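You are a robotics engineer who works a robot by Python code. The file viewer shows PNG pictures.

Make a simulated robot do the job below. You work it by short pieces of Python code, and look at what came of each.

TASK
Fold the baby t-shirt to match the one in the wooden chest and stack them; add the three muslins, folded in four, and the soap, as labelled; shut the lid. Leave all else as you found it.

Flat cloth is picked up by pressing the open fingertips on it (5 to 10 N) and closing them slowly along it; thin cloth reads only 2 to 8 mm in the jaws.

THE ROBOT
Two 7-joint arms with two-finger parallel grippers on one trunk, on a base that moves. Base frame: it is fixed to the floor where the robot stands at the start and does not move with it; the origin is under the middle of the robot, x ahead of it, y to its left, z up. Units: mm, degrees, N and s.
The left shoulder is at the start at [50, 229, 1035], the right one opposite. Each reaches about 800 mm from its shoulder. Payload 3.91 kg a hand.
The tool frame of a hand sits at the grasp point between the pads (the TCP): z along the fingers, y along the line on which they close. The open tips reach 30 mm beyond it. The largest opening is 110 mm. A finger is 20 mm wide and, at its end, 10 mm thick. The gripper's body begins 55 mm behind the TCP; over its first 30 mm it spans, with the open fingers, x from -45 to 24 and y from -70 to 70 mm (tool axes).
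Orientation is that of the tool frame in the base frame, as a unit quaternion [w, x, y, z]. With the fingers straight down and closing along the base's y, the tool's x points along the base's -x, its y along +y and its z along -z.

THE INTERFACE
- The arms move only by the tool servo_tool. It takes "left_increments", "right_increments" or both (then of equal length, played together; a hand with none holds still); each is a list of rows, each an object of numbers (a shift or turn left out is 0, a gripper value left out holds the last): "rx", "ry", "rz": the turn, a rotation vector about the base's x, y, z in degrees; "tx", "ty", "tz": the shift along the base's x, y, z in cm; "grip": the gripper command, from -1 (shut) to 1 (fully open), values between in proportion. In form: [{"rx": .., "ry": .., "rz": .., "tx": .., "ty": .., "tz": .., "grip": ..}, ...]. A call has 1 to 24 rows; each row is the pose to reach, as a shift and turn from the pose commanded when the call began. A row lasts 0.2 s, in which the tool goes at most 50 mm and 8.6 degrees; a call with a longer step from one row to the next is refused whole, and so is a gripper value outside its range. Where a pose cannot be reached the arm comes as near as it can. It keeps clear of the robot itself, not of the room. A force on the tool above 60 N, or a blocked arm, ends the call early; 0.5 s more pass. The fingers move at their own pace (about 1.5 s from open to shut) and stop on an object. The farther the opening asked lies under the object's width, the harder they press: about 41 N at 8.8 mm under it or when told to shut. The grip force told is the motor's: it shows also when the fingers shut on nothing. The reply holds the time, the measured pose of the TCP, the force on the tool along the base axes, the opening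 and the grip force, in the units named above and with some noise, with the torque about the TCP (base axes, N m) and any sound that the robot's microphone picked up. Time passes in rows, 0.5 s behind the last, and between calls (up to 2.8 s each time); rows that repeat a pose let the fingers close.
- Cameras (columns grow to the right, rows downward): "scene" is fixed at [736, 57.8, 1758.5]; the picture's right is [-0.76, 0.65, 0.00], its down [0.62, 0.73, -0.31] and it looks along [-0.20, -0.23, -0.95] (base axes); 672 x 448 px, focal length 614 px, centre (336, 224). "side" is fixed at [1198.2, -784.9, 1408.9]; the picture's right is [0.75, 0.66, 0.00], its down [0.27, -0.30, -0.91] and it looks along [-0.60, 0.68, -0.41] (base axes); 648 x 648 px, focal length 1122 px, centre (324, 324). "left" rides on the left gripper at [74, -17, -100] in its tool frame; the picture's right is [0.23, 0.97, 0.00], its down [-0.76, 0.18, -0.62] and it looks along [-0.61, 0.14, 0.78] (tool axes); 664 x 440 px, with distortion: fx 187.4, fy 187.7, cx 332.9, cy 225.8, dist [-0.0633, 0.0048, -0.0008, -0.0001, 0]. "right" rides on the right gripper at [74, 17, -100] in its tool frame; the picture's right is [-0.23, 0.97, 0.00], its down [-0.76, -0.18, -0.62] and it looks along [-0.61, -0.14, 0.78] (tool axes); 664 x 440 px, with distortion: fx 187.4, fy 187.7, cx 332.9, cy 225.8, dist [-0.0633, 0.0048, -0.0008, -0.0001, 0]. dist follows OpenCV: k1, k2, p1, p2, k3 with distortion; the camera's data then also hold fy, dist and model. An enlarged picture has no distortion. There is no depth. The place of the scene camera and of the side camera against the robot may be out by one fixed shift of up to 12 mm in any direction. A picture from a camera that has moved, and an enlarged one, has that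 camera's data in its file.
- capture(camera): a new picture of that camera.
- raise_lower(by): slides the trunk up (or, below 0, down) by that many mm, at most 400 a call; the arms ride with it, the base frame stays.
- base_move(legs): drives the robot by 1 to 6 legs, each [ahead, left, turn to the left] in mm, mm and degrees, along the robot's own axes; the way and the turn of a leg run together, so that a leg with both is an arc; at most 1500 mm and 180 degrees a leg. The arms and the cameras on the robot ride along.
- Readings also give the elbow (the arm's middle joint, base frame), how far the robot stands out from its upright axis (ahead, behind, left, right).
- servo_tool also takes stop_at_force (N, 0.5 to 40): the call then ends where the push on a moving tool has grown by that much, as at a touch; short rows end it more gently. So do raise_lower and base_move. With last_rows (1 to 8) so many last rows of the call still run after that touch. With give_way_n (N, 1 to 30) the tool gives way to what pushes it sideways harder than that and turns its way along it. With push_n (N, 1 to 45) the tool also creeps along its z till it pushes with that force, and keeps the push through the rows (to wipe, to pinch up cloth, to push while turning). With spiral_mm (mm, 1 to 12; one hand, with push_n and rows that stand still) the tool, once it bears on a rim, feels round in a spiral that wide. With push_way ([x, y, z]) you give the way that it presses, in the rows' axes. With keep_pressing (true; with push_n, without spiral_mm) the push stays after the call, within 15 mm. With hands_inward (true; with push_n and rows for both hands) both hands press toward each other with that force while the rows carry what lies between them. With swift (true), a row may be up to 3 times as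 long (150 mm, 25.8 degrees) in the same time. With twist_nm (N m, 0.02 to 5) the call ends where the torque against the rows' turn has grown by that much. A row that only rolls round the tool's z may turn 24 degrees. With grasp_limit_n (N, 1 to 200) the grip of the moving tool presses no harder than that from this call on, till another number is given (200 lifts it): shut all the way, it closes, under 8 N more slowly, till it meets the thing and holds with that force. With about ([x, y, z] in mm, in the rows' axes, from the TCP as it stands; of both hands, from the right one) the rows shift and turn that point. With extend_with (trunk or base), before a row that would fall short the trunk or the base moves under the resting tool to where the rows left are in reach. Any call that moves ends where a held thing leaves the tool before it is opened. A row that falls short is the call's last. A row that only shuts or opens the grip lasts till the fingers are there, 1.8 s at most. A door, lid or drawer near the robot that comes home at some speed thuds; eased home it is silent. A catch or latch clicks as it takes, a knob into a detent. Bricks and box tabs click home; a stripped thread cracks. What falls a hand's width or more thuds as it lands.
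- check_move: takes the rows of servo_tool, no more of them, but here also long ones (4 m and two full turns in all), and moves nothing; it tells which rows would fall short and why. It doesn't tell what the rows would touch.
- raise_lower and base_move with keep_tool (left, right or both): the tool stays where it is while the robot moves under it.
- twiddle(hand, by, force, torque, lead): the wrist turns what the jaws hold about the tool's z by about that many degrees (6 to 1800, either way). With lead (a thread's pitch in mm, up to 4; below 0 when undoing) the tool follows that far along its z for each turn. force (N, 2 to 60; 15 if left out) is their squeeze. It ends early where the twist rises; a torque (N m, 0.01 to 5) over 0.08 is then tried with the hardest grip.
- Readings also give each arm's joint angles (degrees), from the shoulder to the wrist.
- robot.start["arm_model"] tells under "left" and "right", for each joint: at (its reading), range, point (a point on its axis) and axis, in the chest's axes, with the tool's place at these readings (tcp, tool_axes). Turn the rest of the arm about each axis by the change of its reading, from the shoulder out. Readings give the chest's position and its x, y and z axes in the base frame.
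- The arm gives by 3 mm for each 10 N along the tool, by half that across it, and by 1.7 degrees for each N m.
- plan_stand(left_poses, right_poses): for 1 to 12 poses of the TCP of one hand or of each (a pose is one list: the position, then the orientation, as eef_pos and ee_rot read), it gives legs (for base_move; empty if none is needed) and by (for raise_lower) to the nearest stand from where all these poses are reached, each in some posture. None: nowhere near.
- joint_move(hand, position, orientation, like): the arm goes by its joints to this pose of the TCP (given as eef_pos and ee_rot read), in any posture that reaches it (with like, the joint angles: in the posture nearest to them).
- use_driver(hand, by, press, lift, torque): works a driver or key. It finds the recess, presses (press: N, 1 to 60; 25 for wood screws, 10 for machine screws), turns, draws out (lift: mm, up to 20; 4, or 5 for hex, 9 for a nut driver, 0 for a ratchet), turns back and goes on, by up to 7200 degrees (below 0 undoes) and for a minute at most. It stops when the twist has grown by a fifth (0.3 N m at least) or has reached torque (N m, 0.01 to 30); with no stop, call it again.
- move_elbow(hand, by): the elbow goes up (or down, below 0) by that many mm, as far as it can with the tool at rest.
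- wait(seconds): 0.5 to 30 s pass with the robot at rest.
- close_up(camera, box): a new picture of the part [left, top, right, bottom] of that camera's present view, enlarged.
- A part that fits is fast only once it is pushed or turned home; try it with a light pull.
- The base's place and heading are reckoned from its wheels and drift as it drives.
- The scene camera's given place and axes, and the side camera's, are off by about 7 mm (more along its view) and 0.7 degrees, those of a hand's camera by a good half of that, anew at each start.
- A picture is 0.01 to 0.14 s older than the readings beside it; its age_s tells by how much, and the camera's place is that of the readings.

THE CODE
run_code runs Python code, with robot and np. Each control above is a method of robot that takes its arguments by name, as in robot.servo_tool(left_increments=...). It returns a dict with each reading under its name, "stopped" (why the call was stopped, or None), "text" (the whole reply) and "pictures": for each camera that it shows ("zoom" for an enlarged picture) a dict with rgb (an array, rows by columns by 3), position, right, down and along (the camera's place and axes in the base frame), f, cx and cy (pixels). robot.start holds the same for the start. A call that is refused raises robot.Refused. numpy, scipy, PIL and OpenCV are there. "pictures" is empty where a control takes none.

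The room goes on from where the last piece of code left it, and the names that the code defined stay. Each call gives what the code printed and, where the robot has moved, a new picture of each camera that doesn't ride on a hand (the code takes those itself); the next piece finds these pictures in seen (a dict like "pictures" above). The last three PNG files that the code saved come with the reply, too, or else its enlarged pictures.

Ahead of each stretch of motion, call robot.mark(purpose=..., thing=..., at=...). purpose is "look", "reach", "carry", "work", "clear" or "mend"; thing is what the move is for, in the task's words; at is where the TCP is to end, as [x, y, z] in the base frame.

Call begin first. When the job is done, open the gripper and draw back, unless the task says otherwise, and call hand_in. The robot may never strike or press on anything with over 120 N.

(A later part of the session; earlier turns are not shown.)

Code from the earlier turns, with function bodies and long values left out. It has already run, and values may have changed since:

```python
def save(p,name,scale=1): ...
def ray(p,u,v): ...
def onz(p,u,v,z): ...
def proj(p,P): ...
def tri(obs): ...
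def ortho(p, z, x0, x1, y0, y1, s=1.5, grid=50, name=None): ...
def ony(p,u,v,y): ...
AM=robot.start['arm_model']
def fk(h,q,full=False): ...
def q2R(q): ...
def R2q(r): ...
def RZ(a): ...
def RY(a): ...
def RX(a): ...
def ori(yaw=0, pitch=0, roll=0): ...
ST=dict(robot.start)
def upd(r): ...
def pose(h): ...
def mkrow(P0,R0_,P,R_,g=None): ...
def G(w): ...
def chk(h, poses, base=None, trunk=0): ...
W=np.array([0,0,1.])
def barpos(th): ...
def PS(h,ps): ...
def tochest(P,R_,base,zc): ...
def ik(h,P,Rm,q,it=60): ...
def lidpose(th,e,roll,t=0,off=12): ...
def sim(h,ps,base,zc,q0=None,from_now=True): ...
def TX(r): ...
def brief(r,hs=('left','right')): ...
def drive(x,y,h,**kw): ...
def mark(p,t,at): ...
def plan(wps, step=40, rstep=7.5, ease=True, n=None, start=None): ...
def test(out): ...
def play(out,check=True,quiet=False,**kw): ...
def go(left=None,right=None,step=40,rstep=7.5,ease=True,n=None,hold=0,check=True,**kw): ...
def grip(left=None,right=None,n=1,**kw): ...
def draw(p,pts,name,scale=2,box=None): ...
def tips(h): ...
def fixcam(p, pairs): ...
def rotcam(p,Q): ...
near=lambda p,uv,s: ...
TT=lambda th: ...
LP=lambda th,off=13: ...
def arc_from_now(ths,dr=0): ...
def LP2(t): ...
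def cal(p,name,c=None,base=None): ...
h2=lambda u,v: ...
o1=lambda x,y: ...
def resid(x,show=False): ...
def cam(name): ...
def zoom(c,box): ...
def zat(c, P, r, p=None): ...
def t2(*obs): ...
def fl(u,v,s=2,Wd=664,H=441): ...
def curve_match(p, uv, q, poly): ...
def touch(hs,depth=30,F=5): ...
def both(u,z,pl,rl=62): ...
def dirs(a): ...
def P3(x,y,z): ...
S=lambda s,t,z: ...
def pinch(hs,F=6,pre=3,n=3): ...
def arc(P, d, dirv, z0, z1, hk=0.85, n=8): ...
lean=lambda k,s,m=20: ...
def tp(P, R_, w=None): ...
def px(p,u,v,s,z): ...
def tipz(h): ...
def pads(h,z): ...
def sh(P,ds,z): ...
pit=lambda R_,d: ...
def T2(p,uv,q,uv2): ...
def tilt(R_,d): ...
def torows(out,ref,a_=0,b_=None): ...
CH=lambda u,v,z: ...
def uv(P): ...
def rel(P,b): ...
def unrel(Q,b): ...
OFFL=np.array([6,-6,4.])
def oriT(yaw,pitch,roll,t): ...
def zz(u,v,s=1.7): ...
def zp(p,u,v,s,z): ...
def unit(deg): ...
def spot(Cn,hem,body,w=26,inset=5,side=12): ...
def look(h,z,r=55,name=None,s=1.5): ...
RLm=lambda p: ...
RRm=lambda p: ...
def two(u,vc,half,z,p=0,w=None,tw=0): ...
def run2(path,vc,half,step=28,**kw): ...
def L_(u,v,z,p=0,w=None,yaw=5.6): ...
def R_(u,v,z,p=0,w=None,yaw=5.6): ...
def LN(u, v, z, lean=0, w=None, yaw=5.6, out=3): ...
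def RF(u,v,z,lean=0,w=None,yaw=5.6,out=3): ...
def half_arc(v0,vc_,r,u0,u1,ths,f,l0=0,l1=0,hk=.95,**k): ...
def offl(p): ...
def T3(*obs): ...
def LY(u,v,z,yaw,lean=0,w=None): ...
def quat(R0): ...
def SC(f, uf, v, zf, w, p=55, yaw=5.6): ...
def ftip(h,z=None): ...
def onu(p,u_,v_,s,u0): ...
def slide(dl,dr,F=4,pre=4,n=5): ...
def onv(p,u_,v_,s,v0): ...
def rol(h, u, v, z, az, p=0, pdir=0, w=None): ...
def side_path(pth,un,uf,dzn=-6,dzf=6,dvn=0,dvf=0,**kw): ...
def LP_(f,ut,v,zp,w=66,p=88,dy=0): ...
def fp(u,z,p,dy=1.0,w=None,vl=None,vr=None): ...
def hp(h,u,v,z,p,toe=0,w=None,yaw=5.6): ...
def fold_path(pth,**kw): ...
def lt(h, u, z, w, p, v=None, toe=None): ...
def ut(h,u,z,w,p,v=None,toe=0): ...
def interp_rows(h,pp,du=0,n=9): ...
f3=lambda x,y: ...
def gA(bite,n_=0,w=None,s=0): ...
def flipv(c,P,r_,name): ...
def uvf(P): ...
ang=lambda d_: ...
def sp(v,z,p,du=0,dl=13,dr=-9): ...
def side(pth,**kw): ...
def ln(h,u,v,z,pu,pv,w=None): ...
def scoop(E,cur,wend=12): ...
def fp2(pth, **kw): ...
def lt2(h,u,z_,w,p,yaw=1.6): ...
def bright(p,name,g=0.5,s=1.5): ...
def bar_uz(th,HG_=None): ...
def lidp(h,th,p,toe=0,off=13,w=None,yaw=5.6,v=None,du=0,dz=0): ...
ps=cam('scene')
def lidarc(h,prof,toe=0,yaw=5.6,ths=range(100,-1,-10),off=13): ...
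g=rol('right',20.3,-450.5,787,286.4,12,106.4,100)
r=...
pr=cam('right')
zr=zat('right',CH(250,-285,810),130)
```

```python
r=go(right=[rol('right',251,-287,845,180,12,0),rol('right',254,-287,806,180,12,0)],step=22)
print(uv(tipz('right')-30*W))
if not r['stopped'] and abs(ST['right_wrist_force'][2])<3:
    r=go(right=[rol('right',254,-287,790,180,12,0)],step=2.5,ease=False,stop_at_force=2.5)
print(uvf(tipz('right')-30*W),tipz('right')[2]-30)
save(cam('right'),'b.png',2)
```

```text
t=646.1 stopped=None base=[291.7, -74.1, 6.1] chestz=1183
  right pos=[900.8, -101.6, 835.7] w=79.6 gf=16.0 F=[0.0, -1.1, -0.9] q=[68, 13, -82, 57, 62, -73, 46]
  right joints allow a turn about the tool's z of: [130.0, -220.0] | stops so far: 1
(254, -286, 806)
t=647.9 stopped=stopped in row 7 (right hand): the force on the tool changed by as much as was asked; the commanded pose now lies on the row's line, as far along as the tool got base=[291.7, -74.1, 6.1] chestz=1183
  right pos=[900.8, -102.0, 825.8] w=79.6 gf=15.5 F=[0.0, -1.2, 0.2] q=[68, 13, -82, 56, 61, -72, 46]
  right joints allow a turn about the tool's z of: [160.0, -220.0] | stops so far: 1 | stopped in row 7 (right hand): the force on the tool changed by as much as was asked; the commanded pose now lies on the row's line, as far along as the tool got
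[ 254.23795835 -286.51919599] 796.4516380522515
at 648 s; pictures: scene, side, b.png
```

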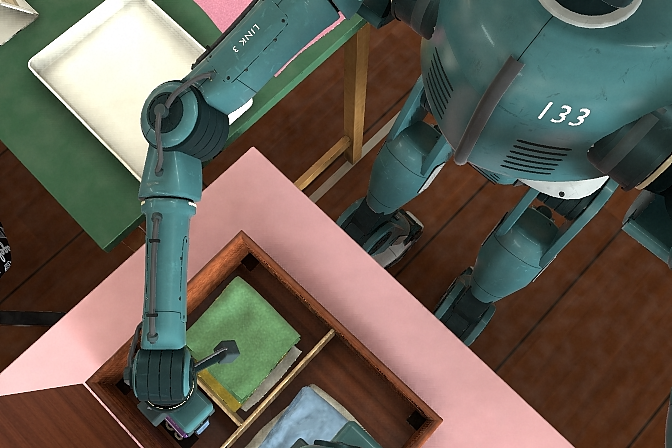

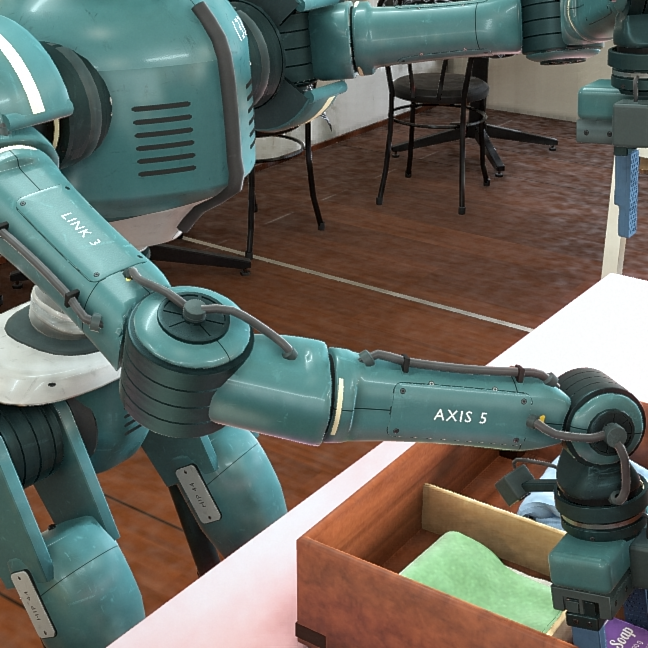

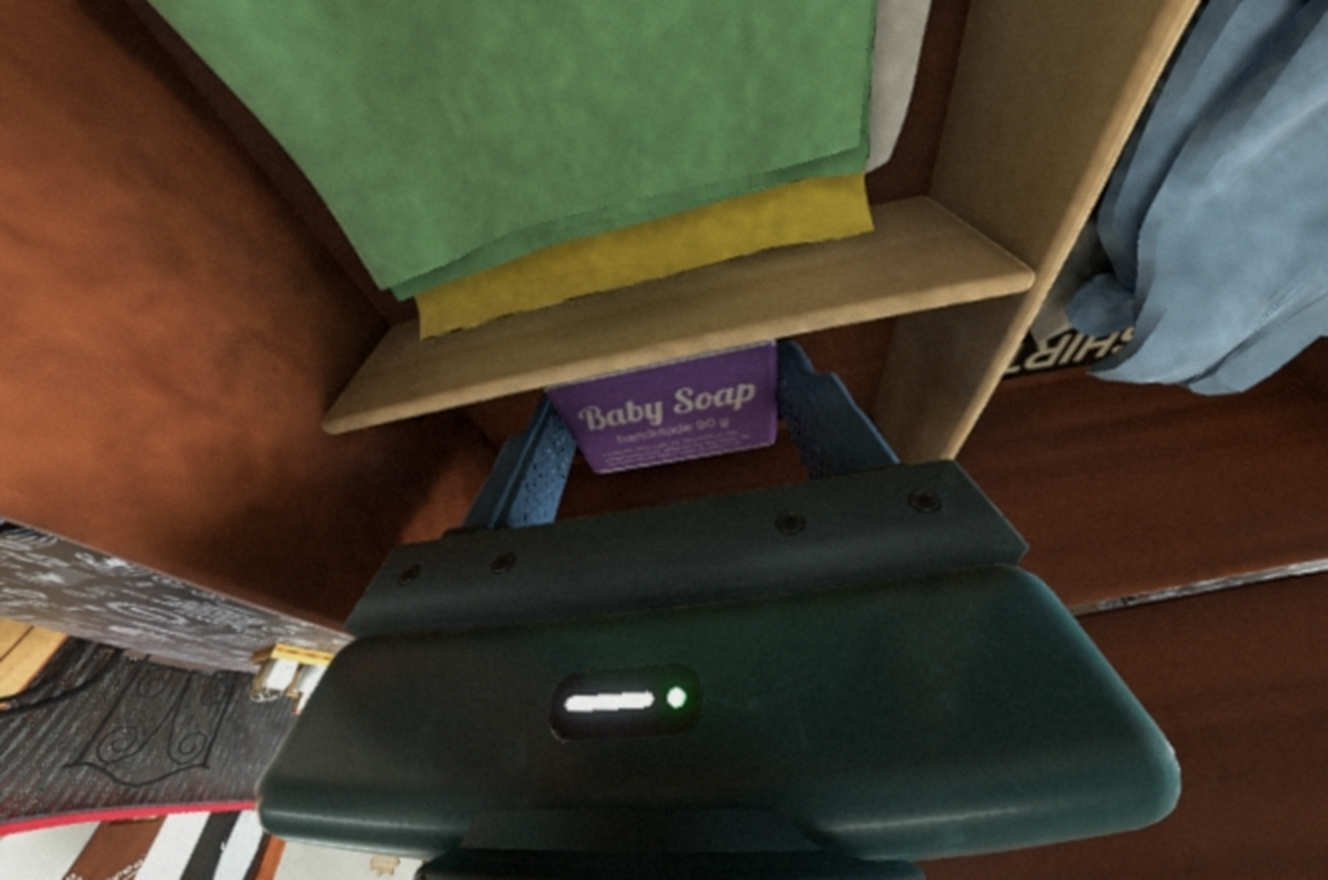

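```python
park=rol('right',70,-440,1000,250,3,70)
mark('clear','soap',park[0])
r=grip(right=96)
r=go(right=[rol('right',246,-287,845,180,12,0),rol('right',228,-292,910,184,11,4),rol('right',150,-360,975,215,7,35),park],step=38)
z=zoom('scene',[70,220,450,448]);save(z,'a.png',1.8)
print([k for k in ST.keys()]);print(ST.get('stands out'))
```

```text
t=648.7 stopped=None base=[291.7, -74.1, 6.1] chestz=1183
  right pos=[900.8, -102.0, 825.7] w=96.6 gf=0.0 F=[0.1, -1.0, 0.0] q=[68, 13, -82, 56, 61, -72, 46]
  right joints allow a turn about the tool's z of: [160.0, -220.0] | stops so far: 1
t=651.9 stopped=None base=[291.7, -74.1, 6.1] chestz=1183
  right pos=[738.2, -274.3, 1030.3] w=96.6 gf=0.1 F=[0.0, -0.9, -0.6] q=[80, 58, -70, 112, 90, -99, -16]
  right joints allow a turn about the tool's z of: [180.0, -150.0] | stops so far: 1
['stopped', 'text', 'clock', 'left_eef_pos', 'left_ee_rot', 'left_wrist_force', 'left_moment', 'left_width', 'left_gripper_force', 'left_joint angles', 'left_elbow', 'right_eef_pos', 'right_ee_rot', 'right_wrist_force', 'right_moment', 'right_width', 'right_gripper_force', 'right_joint angles', 'right_elbow', 'trunk travel left (down, up)', 'robot x, y, heading', 'stands out', 'chest position', 'chest axes', 'pictures', 'arm_model', "right joints allow a turn about the tool's z of", 'left_mean force', 'right_mean force', 'stopped in row 3 (right hand)', 'stopped in row 4 (right hand)', 'heard', "left joints allow a turn about the tool's z of", 'stopped in row 4 (left hand)', 'left_still pressing with', 'right_still pressing with', 'stops so far', 'stopped in leg 1', 'stopped in row 7 (right hand)']
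[570.0, 300.0, 420.0, 550.0]
at 652 s; pictures: scene, side, a.png
```

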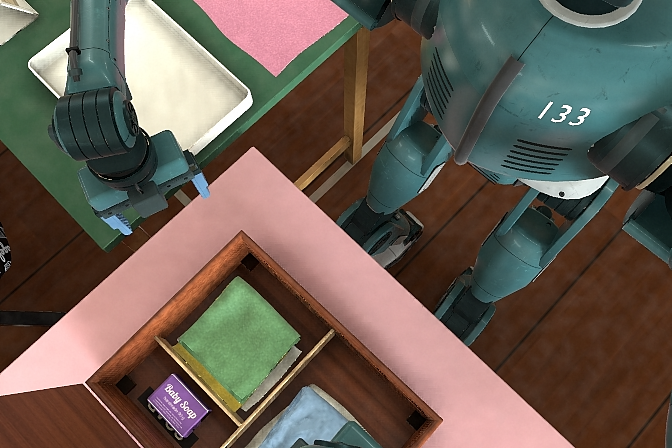

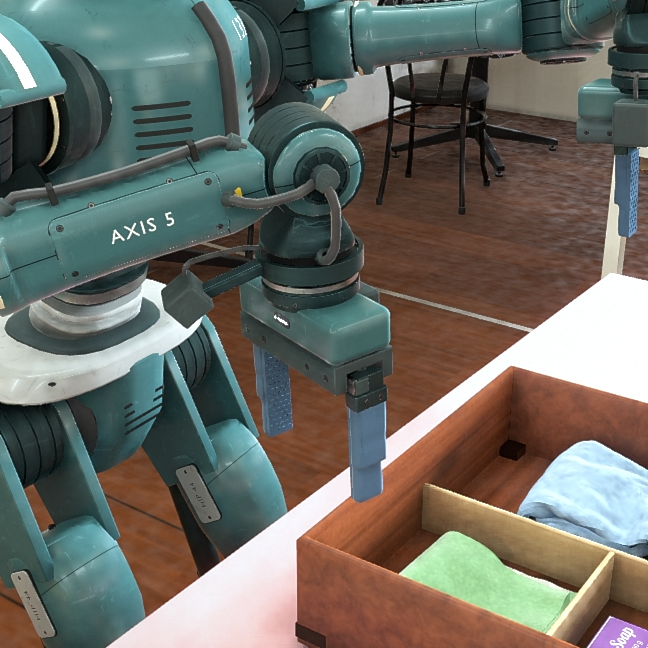

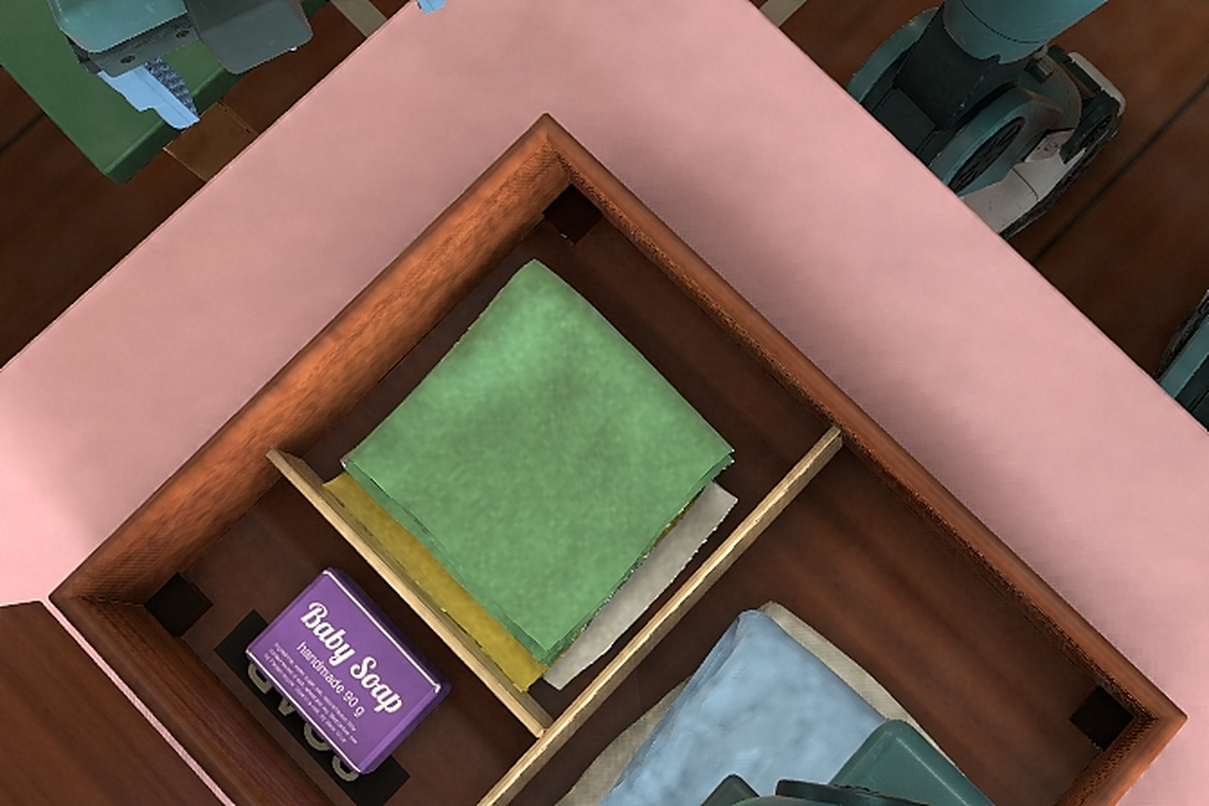

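```python
pl0=cam('left');save(pl0,'a.png',2)
zl=zat('left',CH(150,-190,810),240);save(zl,'b.png',1.8)
print(AM['left']['range'],ST['trunk travel left (down, up)'])
import itertools,time
t0=time.time()
def arcs(h,prof,toes,ths=(100,90,75,60,45,30,15,0)):
    return [lidp(h,t,np.interp(t,[0,25,40,55,100],prof),np.interp(t,[0,100],toes))[:2] for t in ths]
for (bu,bv,bh),toes in itertools.product([(-340,-205,-14),(-340,-205,-20),(-340,-260,-8),(-340,-150,-22)],[(0,0),(0,12),(0,-12),(12,12),(-12,-12)]):
    b=CH(bu,bv,0)
    pre=[hp('left',250,-150,1230,5,0)[:2],lidp('left',100,9,toes[1],13,dz=90)[:2]]
    r=sim('left',pre+arcs('left',[46,28,16,9,9],toes),(b[0],b[1],bh),1274)
    print((bu,bv,bh),toes,[ (round(o[0]),round(o[1])) for o in r])
print(time.time()-t0)
```

```text
[[-66.0, 170.0], [-23.0, 147.0], [-147.0, 147.0], [2.0, 144.0], [-164.0, 164.0], [-115.0, 115.0], [-172.0, 172.0]] [-403.0, 100.0]
(-340, -205, -14) (0, 0) [(0, 13), (30, 4), (12, 0), (617, 0), (611, 0), (618, 0), (670, 0), (768, 0), (894, 0), (1036, 0)]
(-340, -205, -14) (0, 12) [(0, 13), (43, 4), (26, 4), (601, 0), (653, 0), (607, 0), (654, 0), (689, 0), (726, 0), (1009, 0)]
(-340, -205, -14) (0, -12) [(0, 13), (18, 4), (0, 4), (611, 0), (598, 0), (625, 0), (635, 0), (694, 0), (836, 0), (946, 0)]
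(-340, -205, -14) (12, 12) [(0, 13), (43, 4), (26, 4), (594, 0), (664, 0), (599, 0), (670, 0), (721, 0), (724, 0), (1159, 0)]
(-340, -205, -14) (-12, -12) [(0, 13), (18, 4), (0, 4), (613, 0), (593, 0), (615, 0), (628, 0), (686, 0), (793, 0), (944, 0)]
(-340, -205, -20) (0, 0) [(0, 12), (11, 17), (0, 25), (0, 22), (0, 21), (0, 22), (0, 25), (0, 10), (0, 4), (0, 7)]
(-340, -205, -20) (0, 12) [(0, 12), (24, 14), (2, 9), (0, 15), (0, 14), (0, 15), (0, 20), (0, 12), (0, 5), (0, 8)]
(-340, -205, -20) (0, -12) [(0, 12), (0, 18), (0, 31), (0, 30), (0, 28), (0, 28), (0, 23), (0, 8), (0, 3), (0, 7)]
(-340, -205, -20) (12, 12) [(0, 12), (24, 14), (2, 9), (0, 15), (0, 12), (0, 12), (0, 16), (0, 16), (0, 11), (0, 7)]
(-340, -205, -20) (-12, -12) [(0, 12), (0, 18), (0, 31), (0, 30), (0, 30), (0, 32), (0, 21), (0, 5), (7, 0), (0, 7)]
(-340, -260, -8) (0, 0) [(0, 14), (39, 1), (21, 1), (555, 0), (587, 0), (607, 0), (614, 0), (666, 0), (781, 0), (867, 0)]
(-340, -260, -8) (0, 12) [(0, 14), (50, 1), (32, 1), (524, 0), (619, 0), (581, 0), (635, 0), (692, 0), (727, 0), (994, 0)]
(-340, -260, -8) (0, -12) [(0, 14), (30, 1), (13, 1), (570, 0), (567, 0), (595, 0), (634, 0), (710, 0), (861, 0), (986, 0)]
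(-340, -260, -8) (12, 12) [(0, 14), (50, 1), (32, 1), (514, 0), (631, 0), (576, 0), (650, 0), (732, 0), (722, 0), (1150, 0)]
(-340, -260, -8) (-12, -12) [(0, 14), (30, 1), (13, 1), (573, 0), (564, 0), (586, 0), (622, 0), (701, 0), (815, 0), (981, 0)]
(-340, -150, -22) (0, 0) [(0, 12), (21, 17), (0, 12), (0, 23), (0, 21), (0, 22), (0, 25), (0, 16), (0, 12), (0, 10)]
(-340, -150, -22) (0, 12) [(0, 12), (37, 13), (19, 17), (0, 17), (0, 15), (0, 17), (0, 22), (0, 18), (0, 13), (0, 11)]
(-340, -150, -22) (0, -12) [(0, 12), (4, 11), (0, 30), (0, 28), (0, 27), (0, 27), (0, 28), (0, 14), (0, 10), (0, 8)]
(-340, -150, -22) (12, 12) [(0, 12), (37, 13), (19, 17), (0, 16), (0, 13), (0, 14), (0, 18), (0, 20), (0, 17), (0, 11)]
(-340, -150, -22) (-12, -12) [(0, 12), (4, 11), (0, 30), (0, 29), (0, 29), (0, 30), (0, 25), (0, 10), (0, 5), (0, 13)]
4.133879661560059
at 652 s; pictures: a.png, b.png
```

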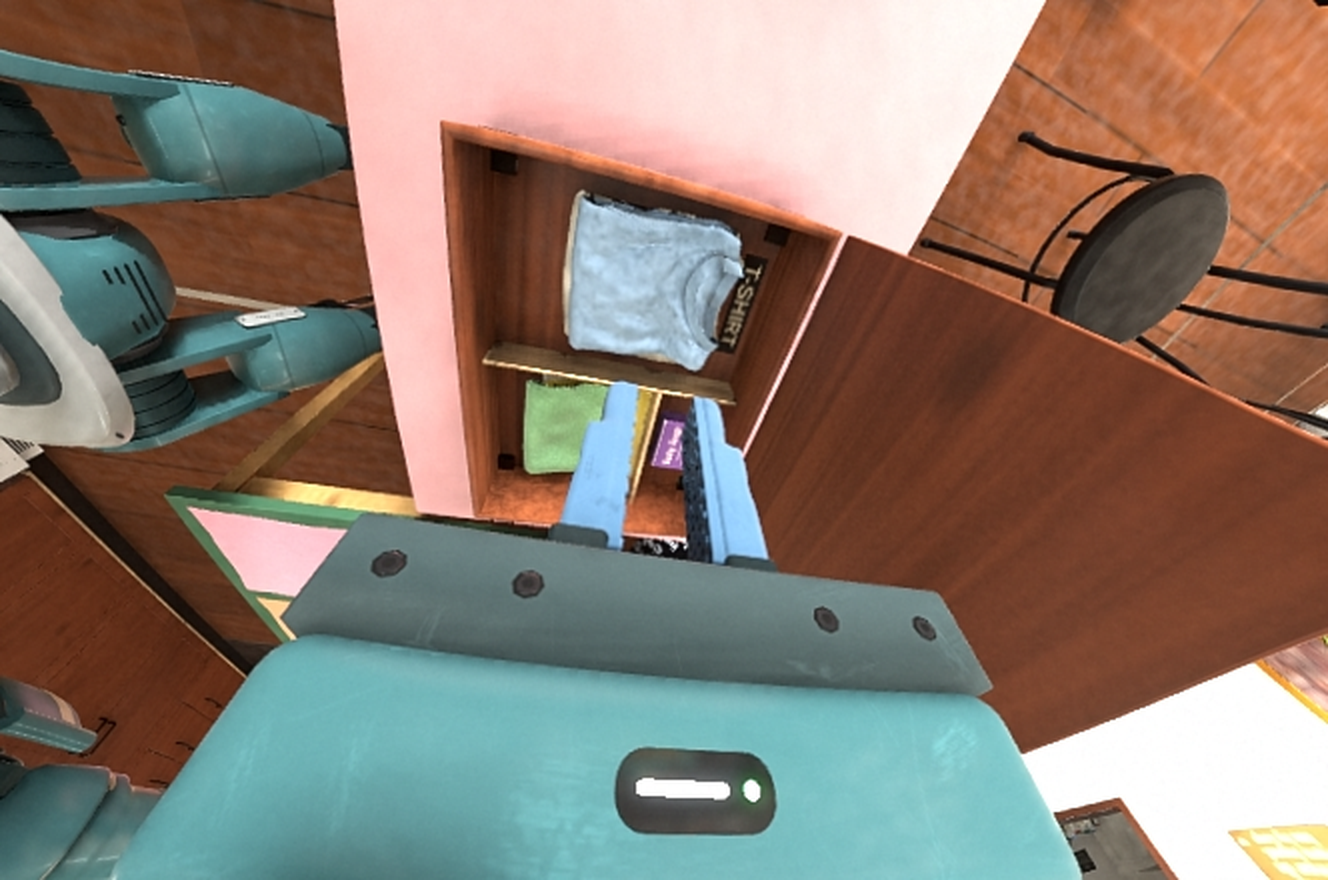

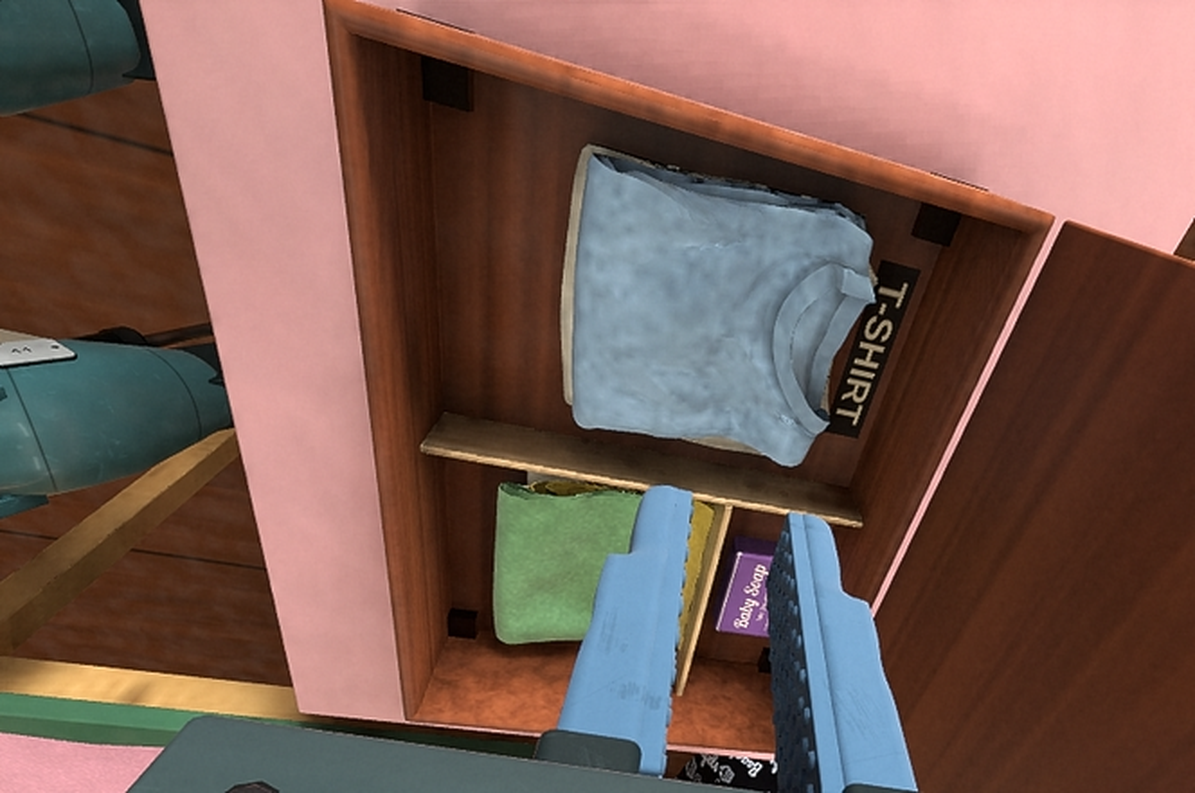

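```python
res=[]
for bu,bv,bh,zc_,toes,prof in itertools.product([-340,-350],[-190,-160,-130],[-22,-26],[1274],[(0,-12),(-8,-15)],[[46,28,16,9,9],[38,22,12,7,9]]):
    b=CH(bu,bv,0)
    pre=[hp('left',250,-150,1230,5,0)[:2],lidp('left',100,9,toes[1],13,dz=90)[:2]]
    r=sim('left',pre+arcs('left',prof,toes),(b[0],b[1],bh),zc_)
    res.append((round(max(o[0] for o in r)),round(min(o[1] for o in r[2:])),round(r[1][2][3]),(bu,bv,bh,zc_,toes,prof),r))
res.sort(key=lambda t:(t[0],-t[1]))
for t in res[:16]: print(t[:4])
for o in res[0][4]: print(np.round(o[2]).astype(int))
```

```text
(0, 12, 22, (-340, -130, -26, 1274, (0, -12), [38, 22, 12, 7, 9]))
(0, 8, 22, (-340, -130, -26, 1274, (0, -12), [46, 28, 16, 9, 9]))
(0, 8, 26, (-340, -130, -26, 1274, (-8, -15), [38, 22, 12, 7, 9]))
(0, 8, 21, (-350, -160, -26, 1274, (0, -12), [38, 22, 12, 7, 9]))
(0, 7, 32, (-340, -160, -26, 1274, (0, -12), [38, 22, 12, 7, 9]))
(0, 7, 26, (-340, -130, -26, 1274, (-8, -15), [46, 28, 16, 9, 9]))
(0, 7, 21, (-350, -160, -26, 1274, (0, -12), [46, 28, 16, 9, 9]))
(0, 6, 18, (-340, -160, -22, 1274, (-8, -15), [38, 22, 12, 7, 9]))
(0, 6, 32, (-340, -160, -26, 1274, (0, -12), [46, 28, 16, 9, 9]))
(0, 5, 25, (-340, -190, -22, 1274, (0, -12), [38, 22, 12, 7, 9]))
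(0, 5, 18, (-340, -160, -22, 1274, (-8, -15), [46, 28, 16, 9, 9]))
(0, 5, 26, (-350, -160, -26, 1274, (-8, -15), [38, 22, 12, 7, 9]))
(0, 4, 25, (-340, -190, -22, 1274, (0, -12), [46, 28, 16, 9, 9]))
(0, 4, 13, (-350, -190, -22, 1274, (-8, -15), [38, 22, 12, 7, 9]))
(0, 4, 30, (-350, -190, -26, 1274, (0, -12), [38, 22, 12, 7, 9]))
(0, 3, 34, (-340, -160, -26, 1274, (-8, -15), [38, 22, 12, 7, 9]))
[ 115   45  -95   81  101 -103  -23]
[107  22 -92  22  97 -93 -59]
[ 98  32 -91  40  95 -83 -51]
[100  40 -90  60  94 -85 -38]
[102  46 -91  82  93 -87 -23]
[102  50 -92  99  93 -88 -10]
[100  51 -94 115  86 -86   5]
[  96   46 -101  128   71  -86   24]
[  89   36 -111  132   52  -93   42]
[  78   24 -121  126   36 -100   54]
at 652 s; pictures: none, as the robot has not moved
```

```python
tgt=lidp('left',100,9,-10)
mark('reach','lid',tgt[0])
r=brief(robot.raise_lower(by=91),[])
b=CH(-341,-135,0)
r=drive(b[0],b[1],-26)
print(uv(np.array(list(ST['robot x, y, heading'][:2])+[0])),uv(pose('left')[0]),uv(pose('right')[0]))
pl1=cam('left');save(pl1,'a.png',2)
```

```text
t=653.6 stopped=None base=[291.7, -74.1, 6.1] chestz=1274
  stops so far: 1
t=659.7 stopped=stopped in leg 1: the robot was blocked (the scanner: something stands in the base's way); the commanded pose is now the measured one base=[298.2, -14.1, -24.6] chestz=1274
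  left pos=[820.2, -122.0, 1204.3] w=20.2 gf=0.1 F=[0.0, 0.6, -0.2] q=[97, 27, -78, 84, 90, -103, -34]
  right pos=[580.0, -412.9, 1120.9] w=96.6 gf=0.0 F=[-0.4, -0.9, -0.4] q=[80, 58, -71, 112, 90, -99, -15]
  stops so far: 2 | stopped in leg 1: the robot was blocked (the scanner: something stands in the base's way); the commanded pose is now the measured one
(-343, -140, 0) (166, -299, 1204) (-102, -565, 1121)
at 660 s; pictures: scene, side, a.png
```

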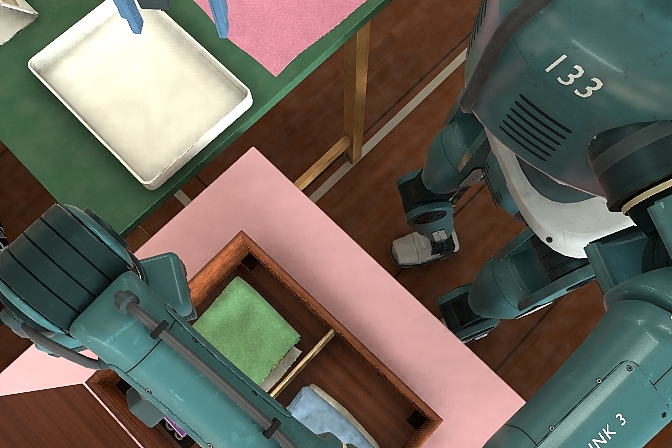

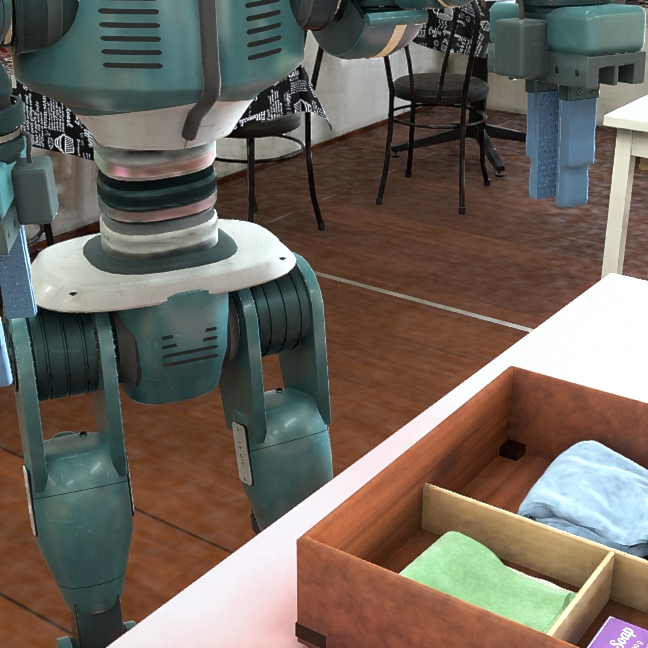

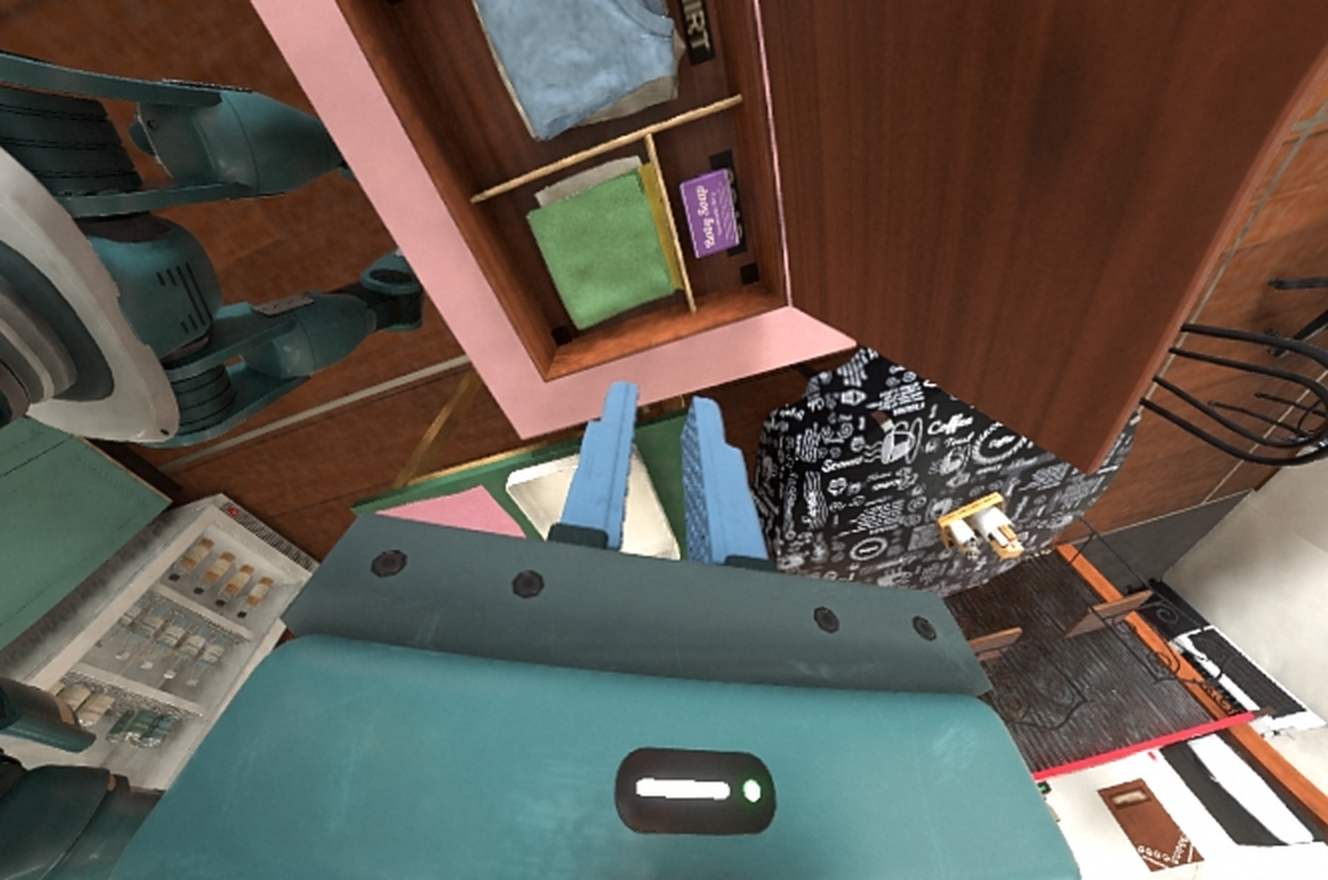

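```python
pl1o=offl(pl1);pl0o=offl(pl0)
za=offl(zat('left',CH(150,-330,860),230));save(za,'a.png',1.8)
zb=offl(zat('left',CH(370,-330,1180),110));save(zb,'b.png',1.5)
print('before: FL,BL,FR',[uv(px(pl0o,x,y,2,881)) for x,y in [(441,121),(841,234),(473,516)]])
print('now: FR,BR,front edge,back edge',[uv(px(pl1o,x,y,2,881)) for x,y in [(545,381),(788,305),(334,0),(753,0)]])
print('table corner',uv(px(pl1o,523,440,2,779.5)),'scene',uv(px(ps,506,293,2,779.5)))
base=ST['robot x, y, heading'];zc=ST['chest position'][2]
for toes in [(0,-12),(0,-8),(-4,-12)]:
    pre=[hp('left',250,-220,1230,5,0)[:2],lidp('left',100,9,toes[1],13,dz=90)[:2]]
    r_=sim('left',pre+arcs('left',[40,23,12,7,9],toes),base,zc);print(toes,[ (round(o[0]),round(o[1]),round(o[2][3])) for o in r_])
```

```text
before: FL,BL,FR [(13, 5, 881), (309, 0, 881), (7, -374, 881)]
now: FR,BR,front edge,back edge [(10, -383, 881), (304, -391, 881), (14, -45, 881), (310, -143, 881)]
table corner (-119, -509, 780) scene (-114, -522, 780)
(0, -12) [(0, 13, 69), (0, 9, 11), (0, 31, 36), (0, 29, 58), (0, 27, 81), (0, 27, 98), (0, 29, 114), (0, 16, 128), (0, 11, 133), (0, 13, 126)]
(0, -8) [(0, 13, 69), (5, 2, 4), (757, 0, 2), (718, 0, 2), (692, 0, 2), (686, 0, 2), (723, 0, 2), (824, 0, 2), (941, 0, 2), (1104, 0, 2)]
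(-4, -12) [(0, 13, 69), (0, 9, 11), (0, 31, 36), (0, 30, 58), (0, 28, 81), (0, 28, 99), (0, 29, 115), (0, 15, 129), (0, 9, 135), (0, 14, 129)]
at 660 s; pictures: a.png, b.png
```

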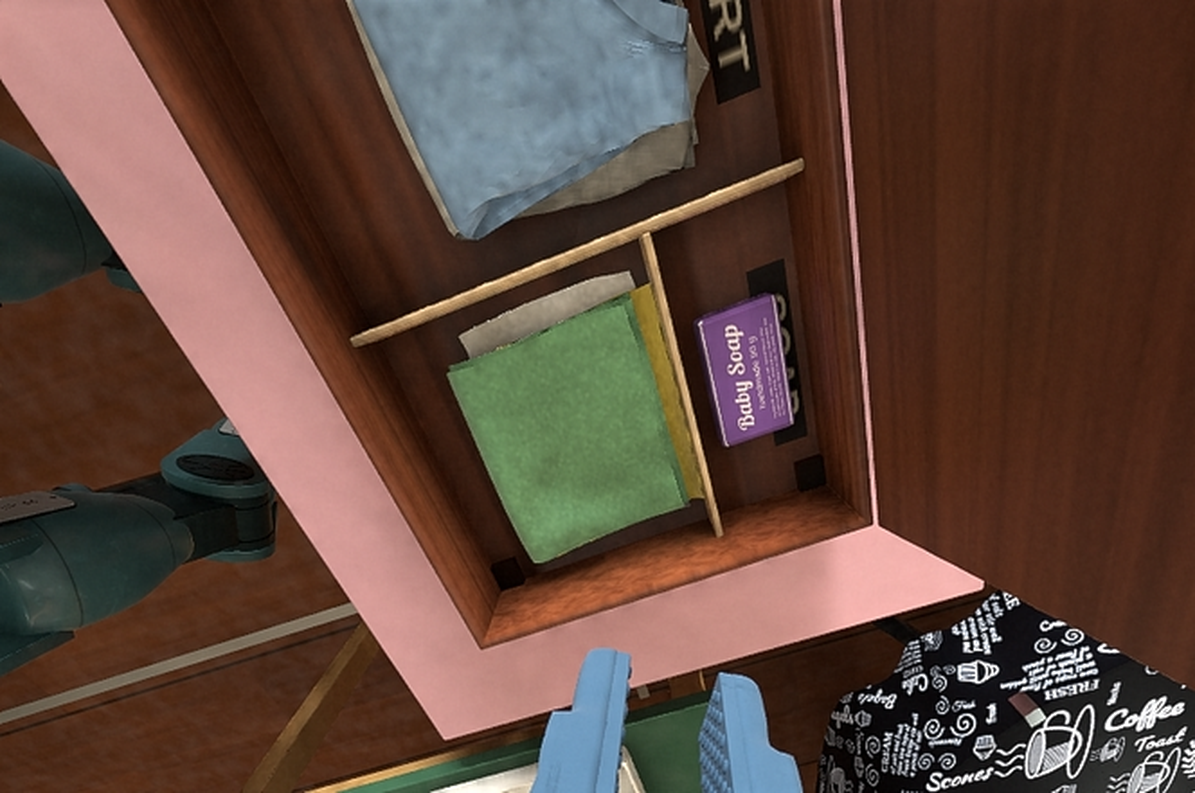

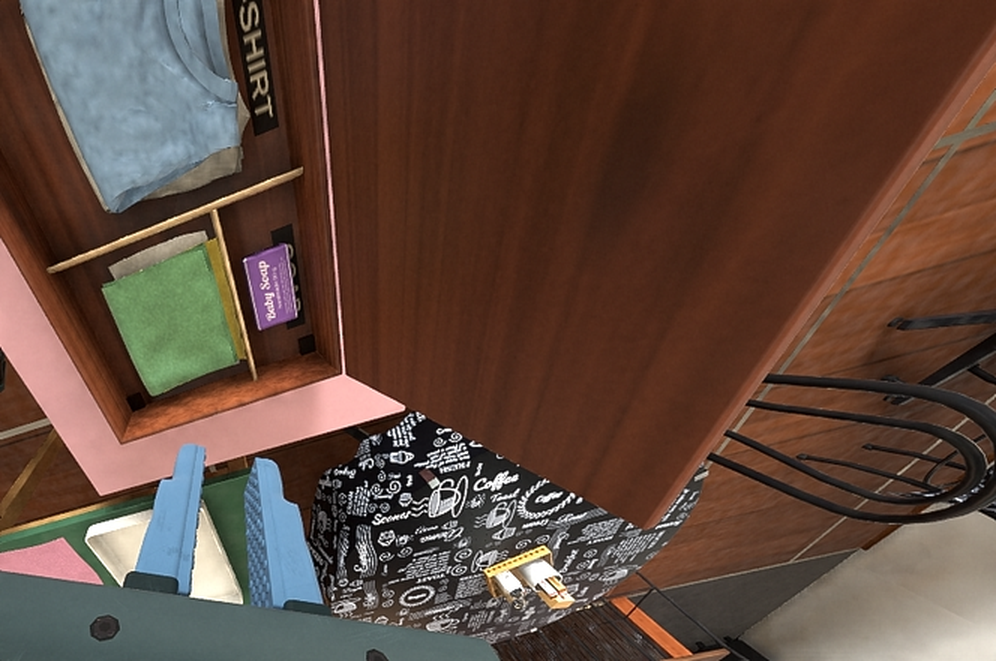

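```python
for x,y in [(643,530),(654,527),(346,373)]:
    try: print(onv(zb,x,y,1.5,-392))
    except Exception as e: print(e)
A1=hp('left',225,-255,1222,10,-4,20,yaw=-8);A2=hp('left',310,-205,1232,15,-10,20,yaw=2);A3=hp('left',392,-192,1226,15,-12,20,yaw=4.8)
out=plan({'left':[A1,A2,A3]},35);print(test(out))
for o in sim('left',[a[:2] for a in (A1,A2,A3,lidp('left',100,11,-12,13,dz=60,yaw=4.8),lidp('left',100,9,-12,13,dz=30,yaw=4.8),lidp('left',100,9,-12,13,yaw=4.8))],base,zc): print(round(o[0]),np.round(o[2]).astype(int))
```

```text
(354, -392, 1186)
(359, -392, 1186)
(309, -392, 885)
every row is in reach
0 [110  34 -90  79  97 -96 -28]
0 [109  40 -90  71  93 -90 -34]
0 [106  32 -89  43  92 -87 -50]
0 [103  27 -88  32  93 -88 -56]
0 [100  27 -86  32  93 -88 -56]
0 [ 97  29 -86  36  92 -85 -55]
at 660 s; pictures: scene, side
```

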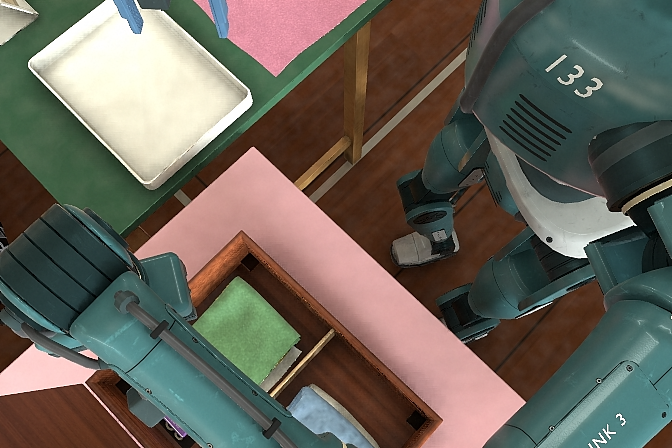

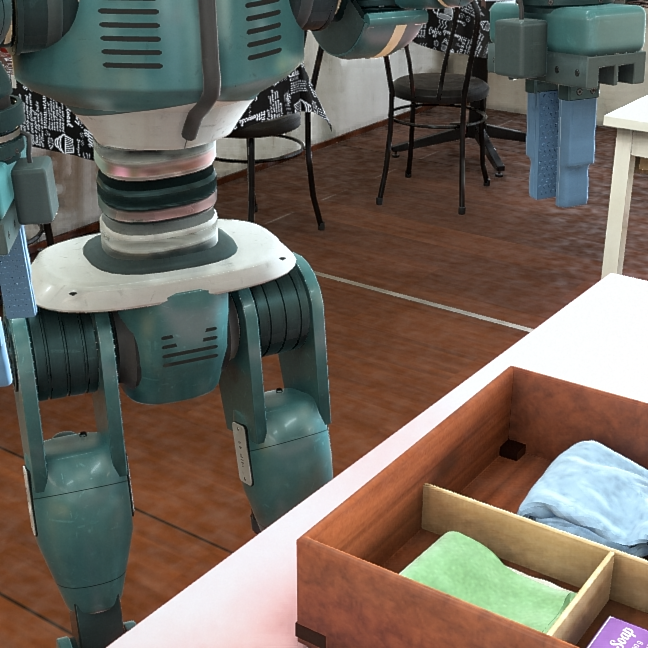

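```python
mark('reach','lid',A3[0])
r=go(left=[A1,A2,A3],step=35)
pl2=offl(cam('left'));save(pl2,'a.png',2)
zh=offl(zat('left',CH(390,-190,1165)+OFFL,85));
draw(zh,[CH(397,-190+d,1155) for d in (-50,-25,0,25,50)]+[CH(363,-190+d,1186) for d in (-50,0,50)],'b.png',1.8)
```

```text
t=661.9 stopped=None base=[298.2, -14.1, -24.6] chestz=1274
  left pos=[1032.8, 5.8, 1258.1] w=20.2 gf=0.1 F=[-0.1, 0.8, 0.1] q=[101, 31, -75, 43, 80, -92, -50]
  left joints allow a turn about the tool's z of: [120.0, -220.0] | stops so far: 2
at 662 s; pictures: scene, side, a.png, b.png
```

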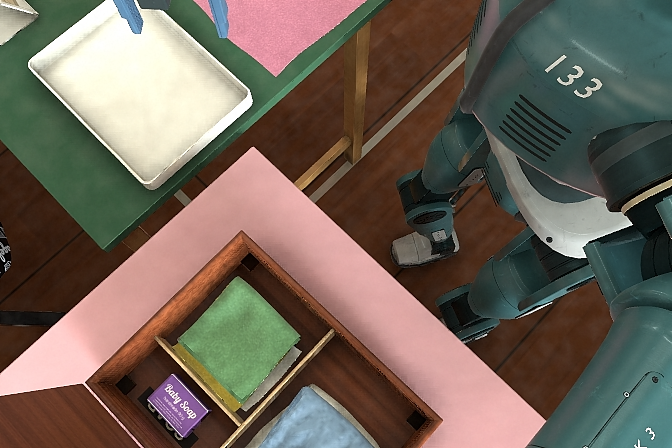

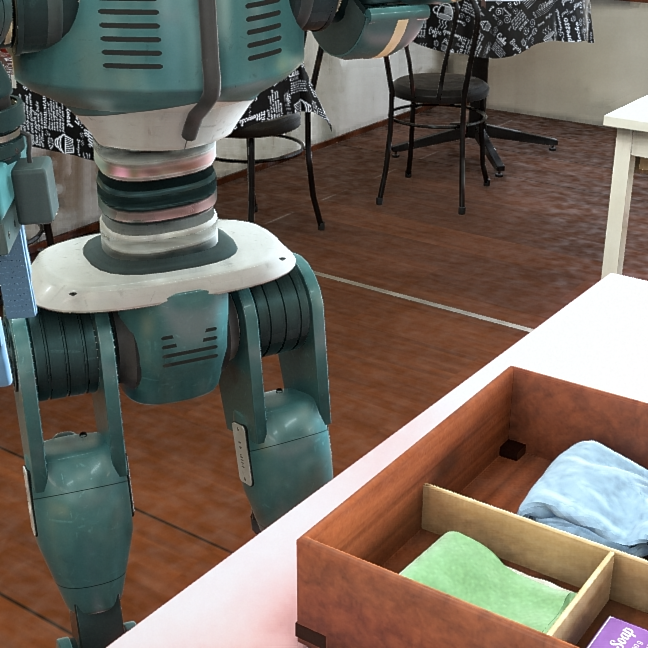

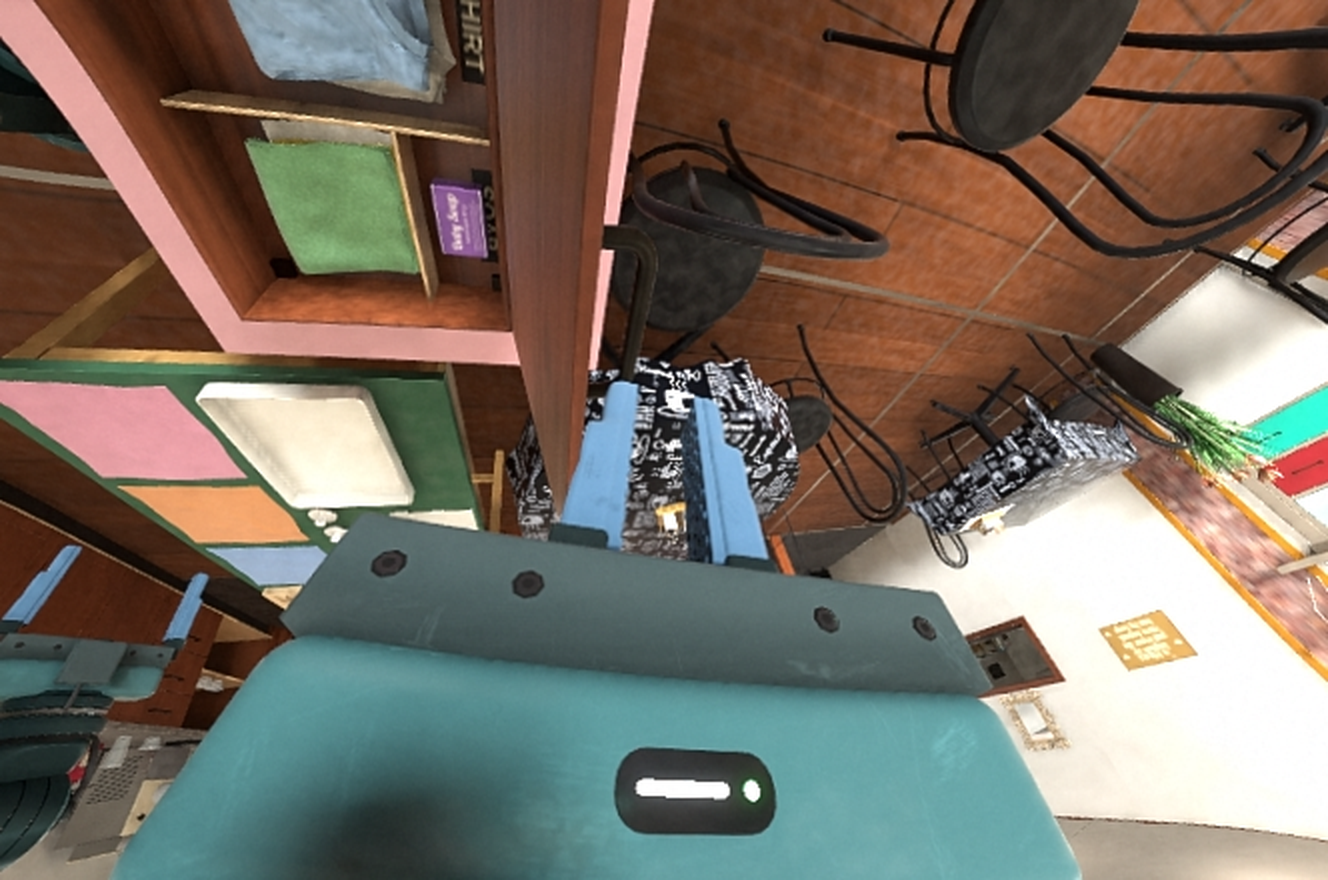

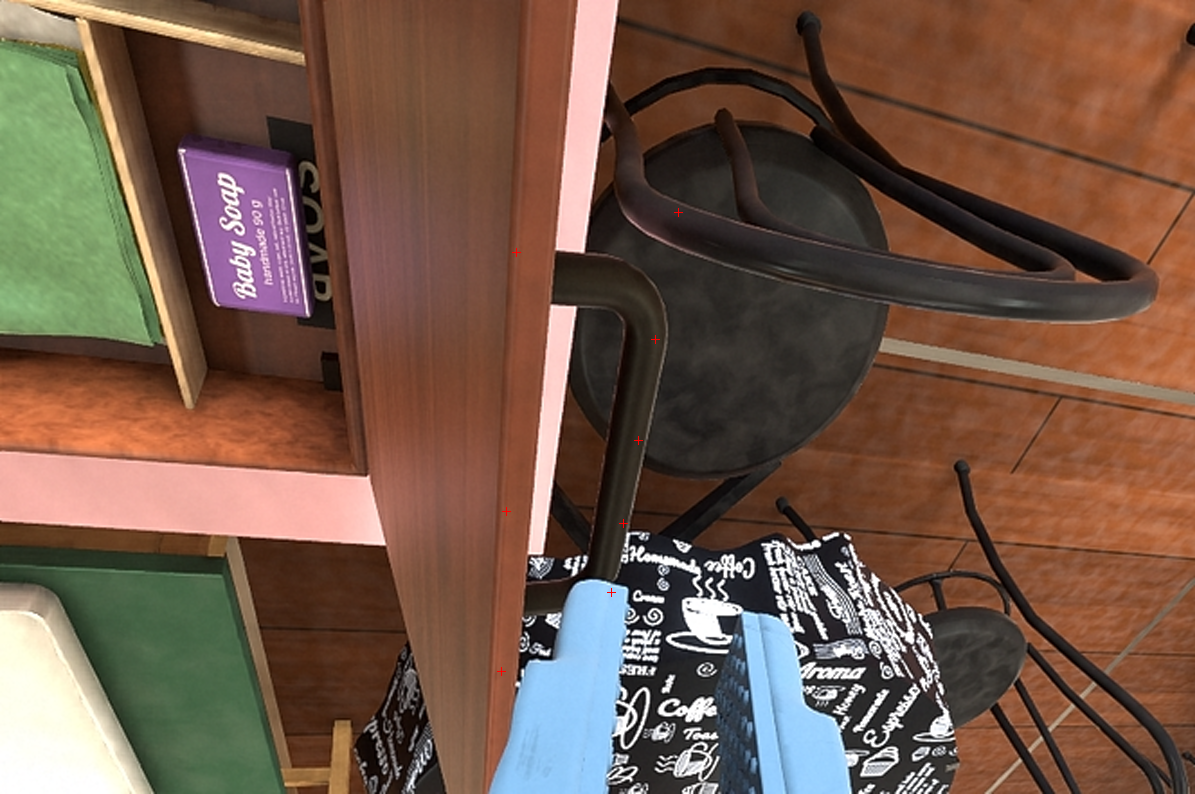

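```python
f=lambda x,y,z: np.round(uvf(px(zh,x,y,1.8,z)),1).tolist()
for z in (1150,1155,1160): print('bar',z,f(642,350,z),f(624,450,z),f(608,550,z),'posts',f(575,280,z+3),f(545,596,z+3),'dia',f(603,450,z),f(645,450,z))
for z in (1180,1186,1192): print('edge in/out',z,f(528,0,z),f(577,0,z),f(507,450,z),f(537,450,z),f(497,640,z),f(521,640,z))
print('BR rim',f(368,476,881),'hinge gap',f(322,0,885),f(372,470,885))
print('FR',uv(px(pl2,242,320,2,881)),uv(px(pl2,40,0,2,881)))
# edge from the earlier view
print([uv(px(zb,x,y,1.5,1186)) for x,y in [(643,530),(800,305),(985,40)]],[uv(px(zb,x,y,1.5,1184.5)) for x,y in [(654,527),(815,300),(996,55)]])
print(uv(pl2['position']),uv(zb['position']))
```

```text
bar 1150 [395.7, -170.1] [395.3, -196.0] [395.3, -228.3] posts [378.3, -155.8] [378.0, -243.5] dia [389.8, -196.4] [400.8, -195.6]
bar 1155 [394.4, -167.8] [394.0, -192.9] [394.0, -224.3] posts [377.5, -153.8] [377.2, -239.0] dia [388.7, -193.3] [399.3, -192.5]
bar 1160 [393.1, -165.5] [392.7, -189.9] [392.7, -220.3] posts [376.7, -151.9] [376.4, -234.5] dia [387.6, -190.3] [397.9, -189.5]
edge in/out 1180 [364.0, -110.4] [370.7, -109.2] [363.2, -179.5] [369.3, -179.0] [362.3, -234.6] [368.4, -234.6]
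edge in/out 1186 [363.5, -109.5] [369.8, -108.4] [362.7, -175.7] [368.5, -175.3] [361.8, -228.5] [367.7, -228.6]
edge in/out 1192 [362.9, -108.7] [369.0, -107.6] [362.2, -172.0] [367.7, -171.6] [361.3, -222.5] [366.9, -222.5]
BR rim [305.8, -390.4] hinge gap [310.9, -167.0] [308.9, -383.3]
FR (11, -382, 881) (17, -137, 881)
[(353, -391, 1186), (355, -288, 1186), (356, -235, 1186)] [(361, -394, 1184), (362, -289, 1184), (364, -239, 1184)]
(350, -90, 1324) (179, -213, 1293)
at 662 s; pictures: none, as the robot has not moved
```

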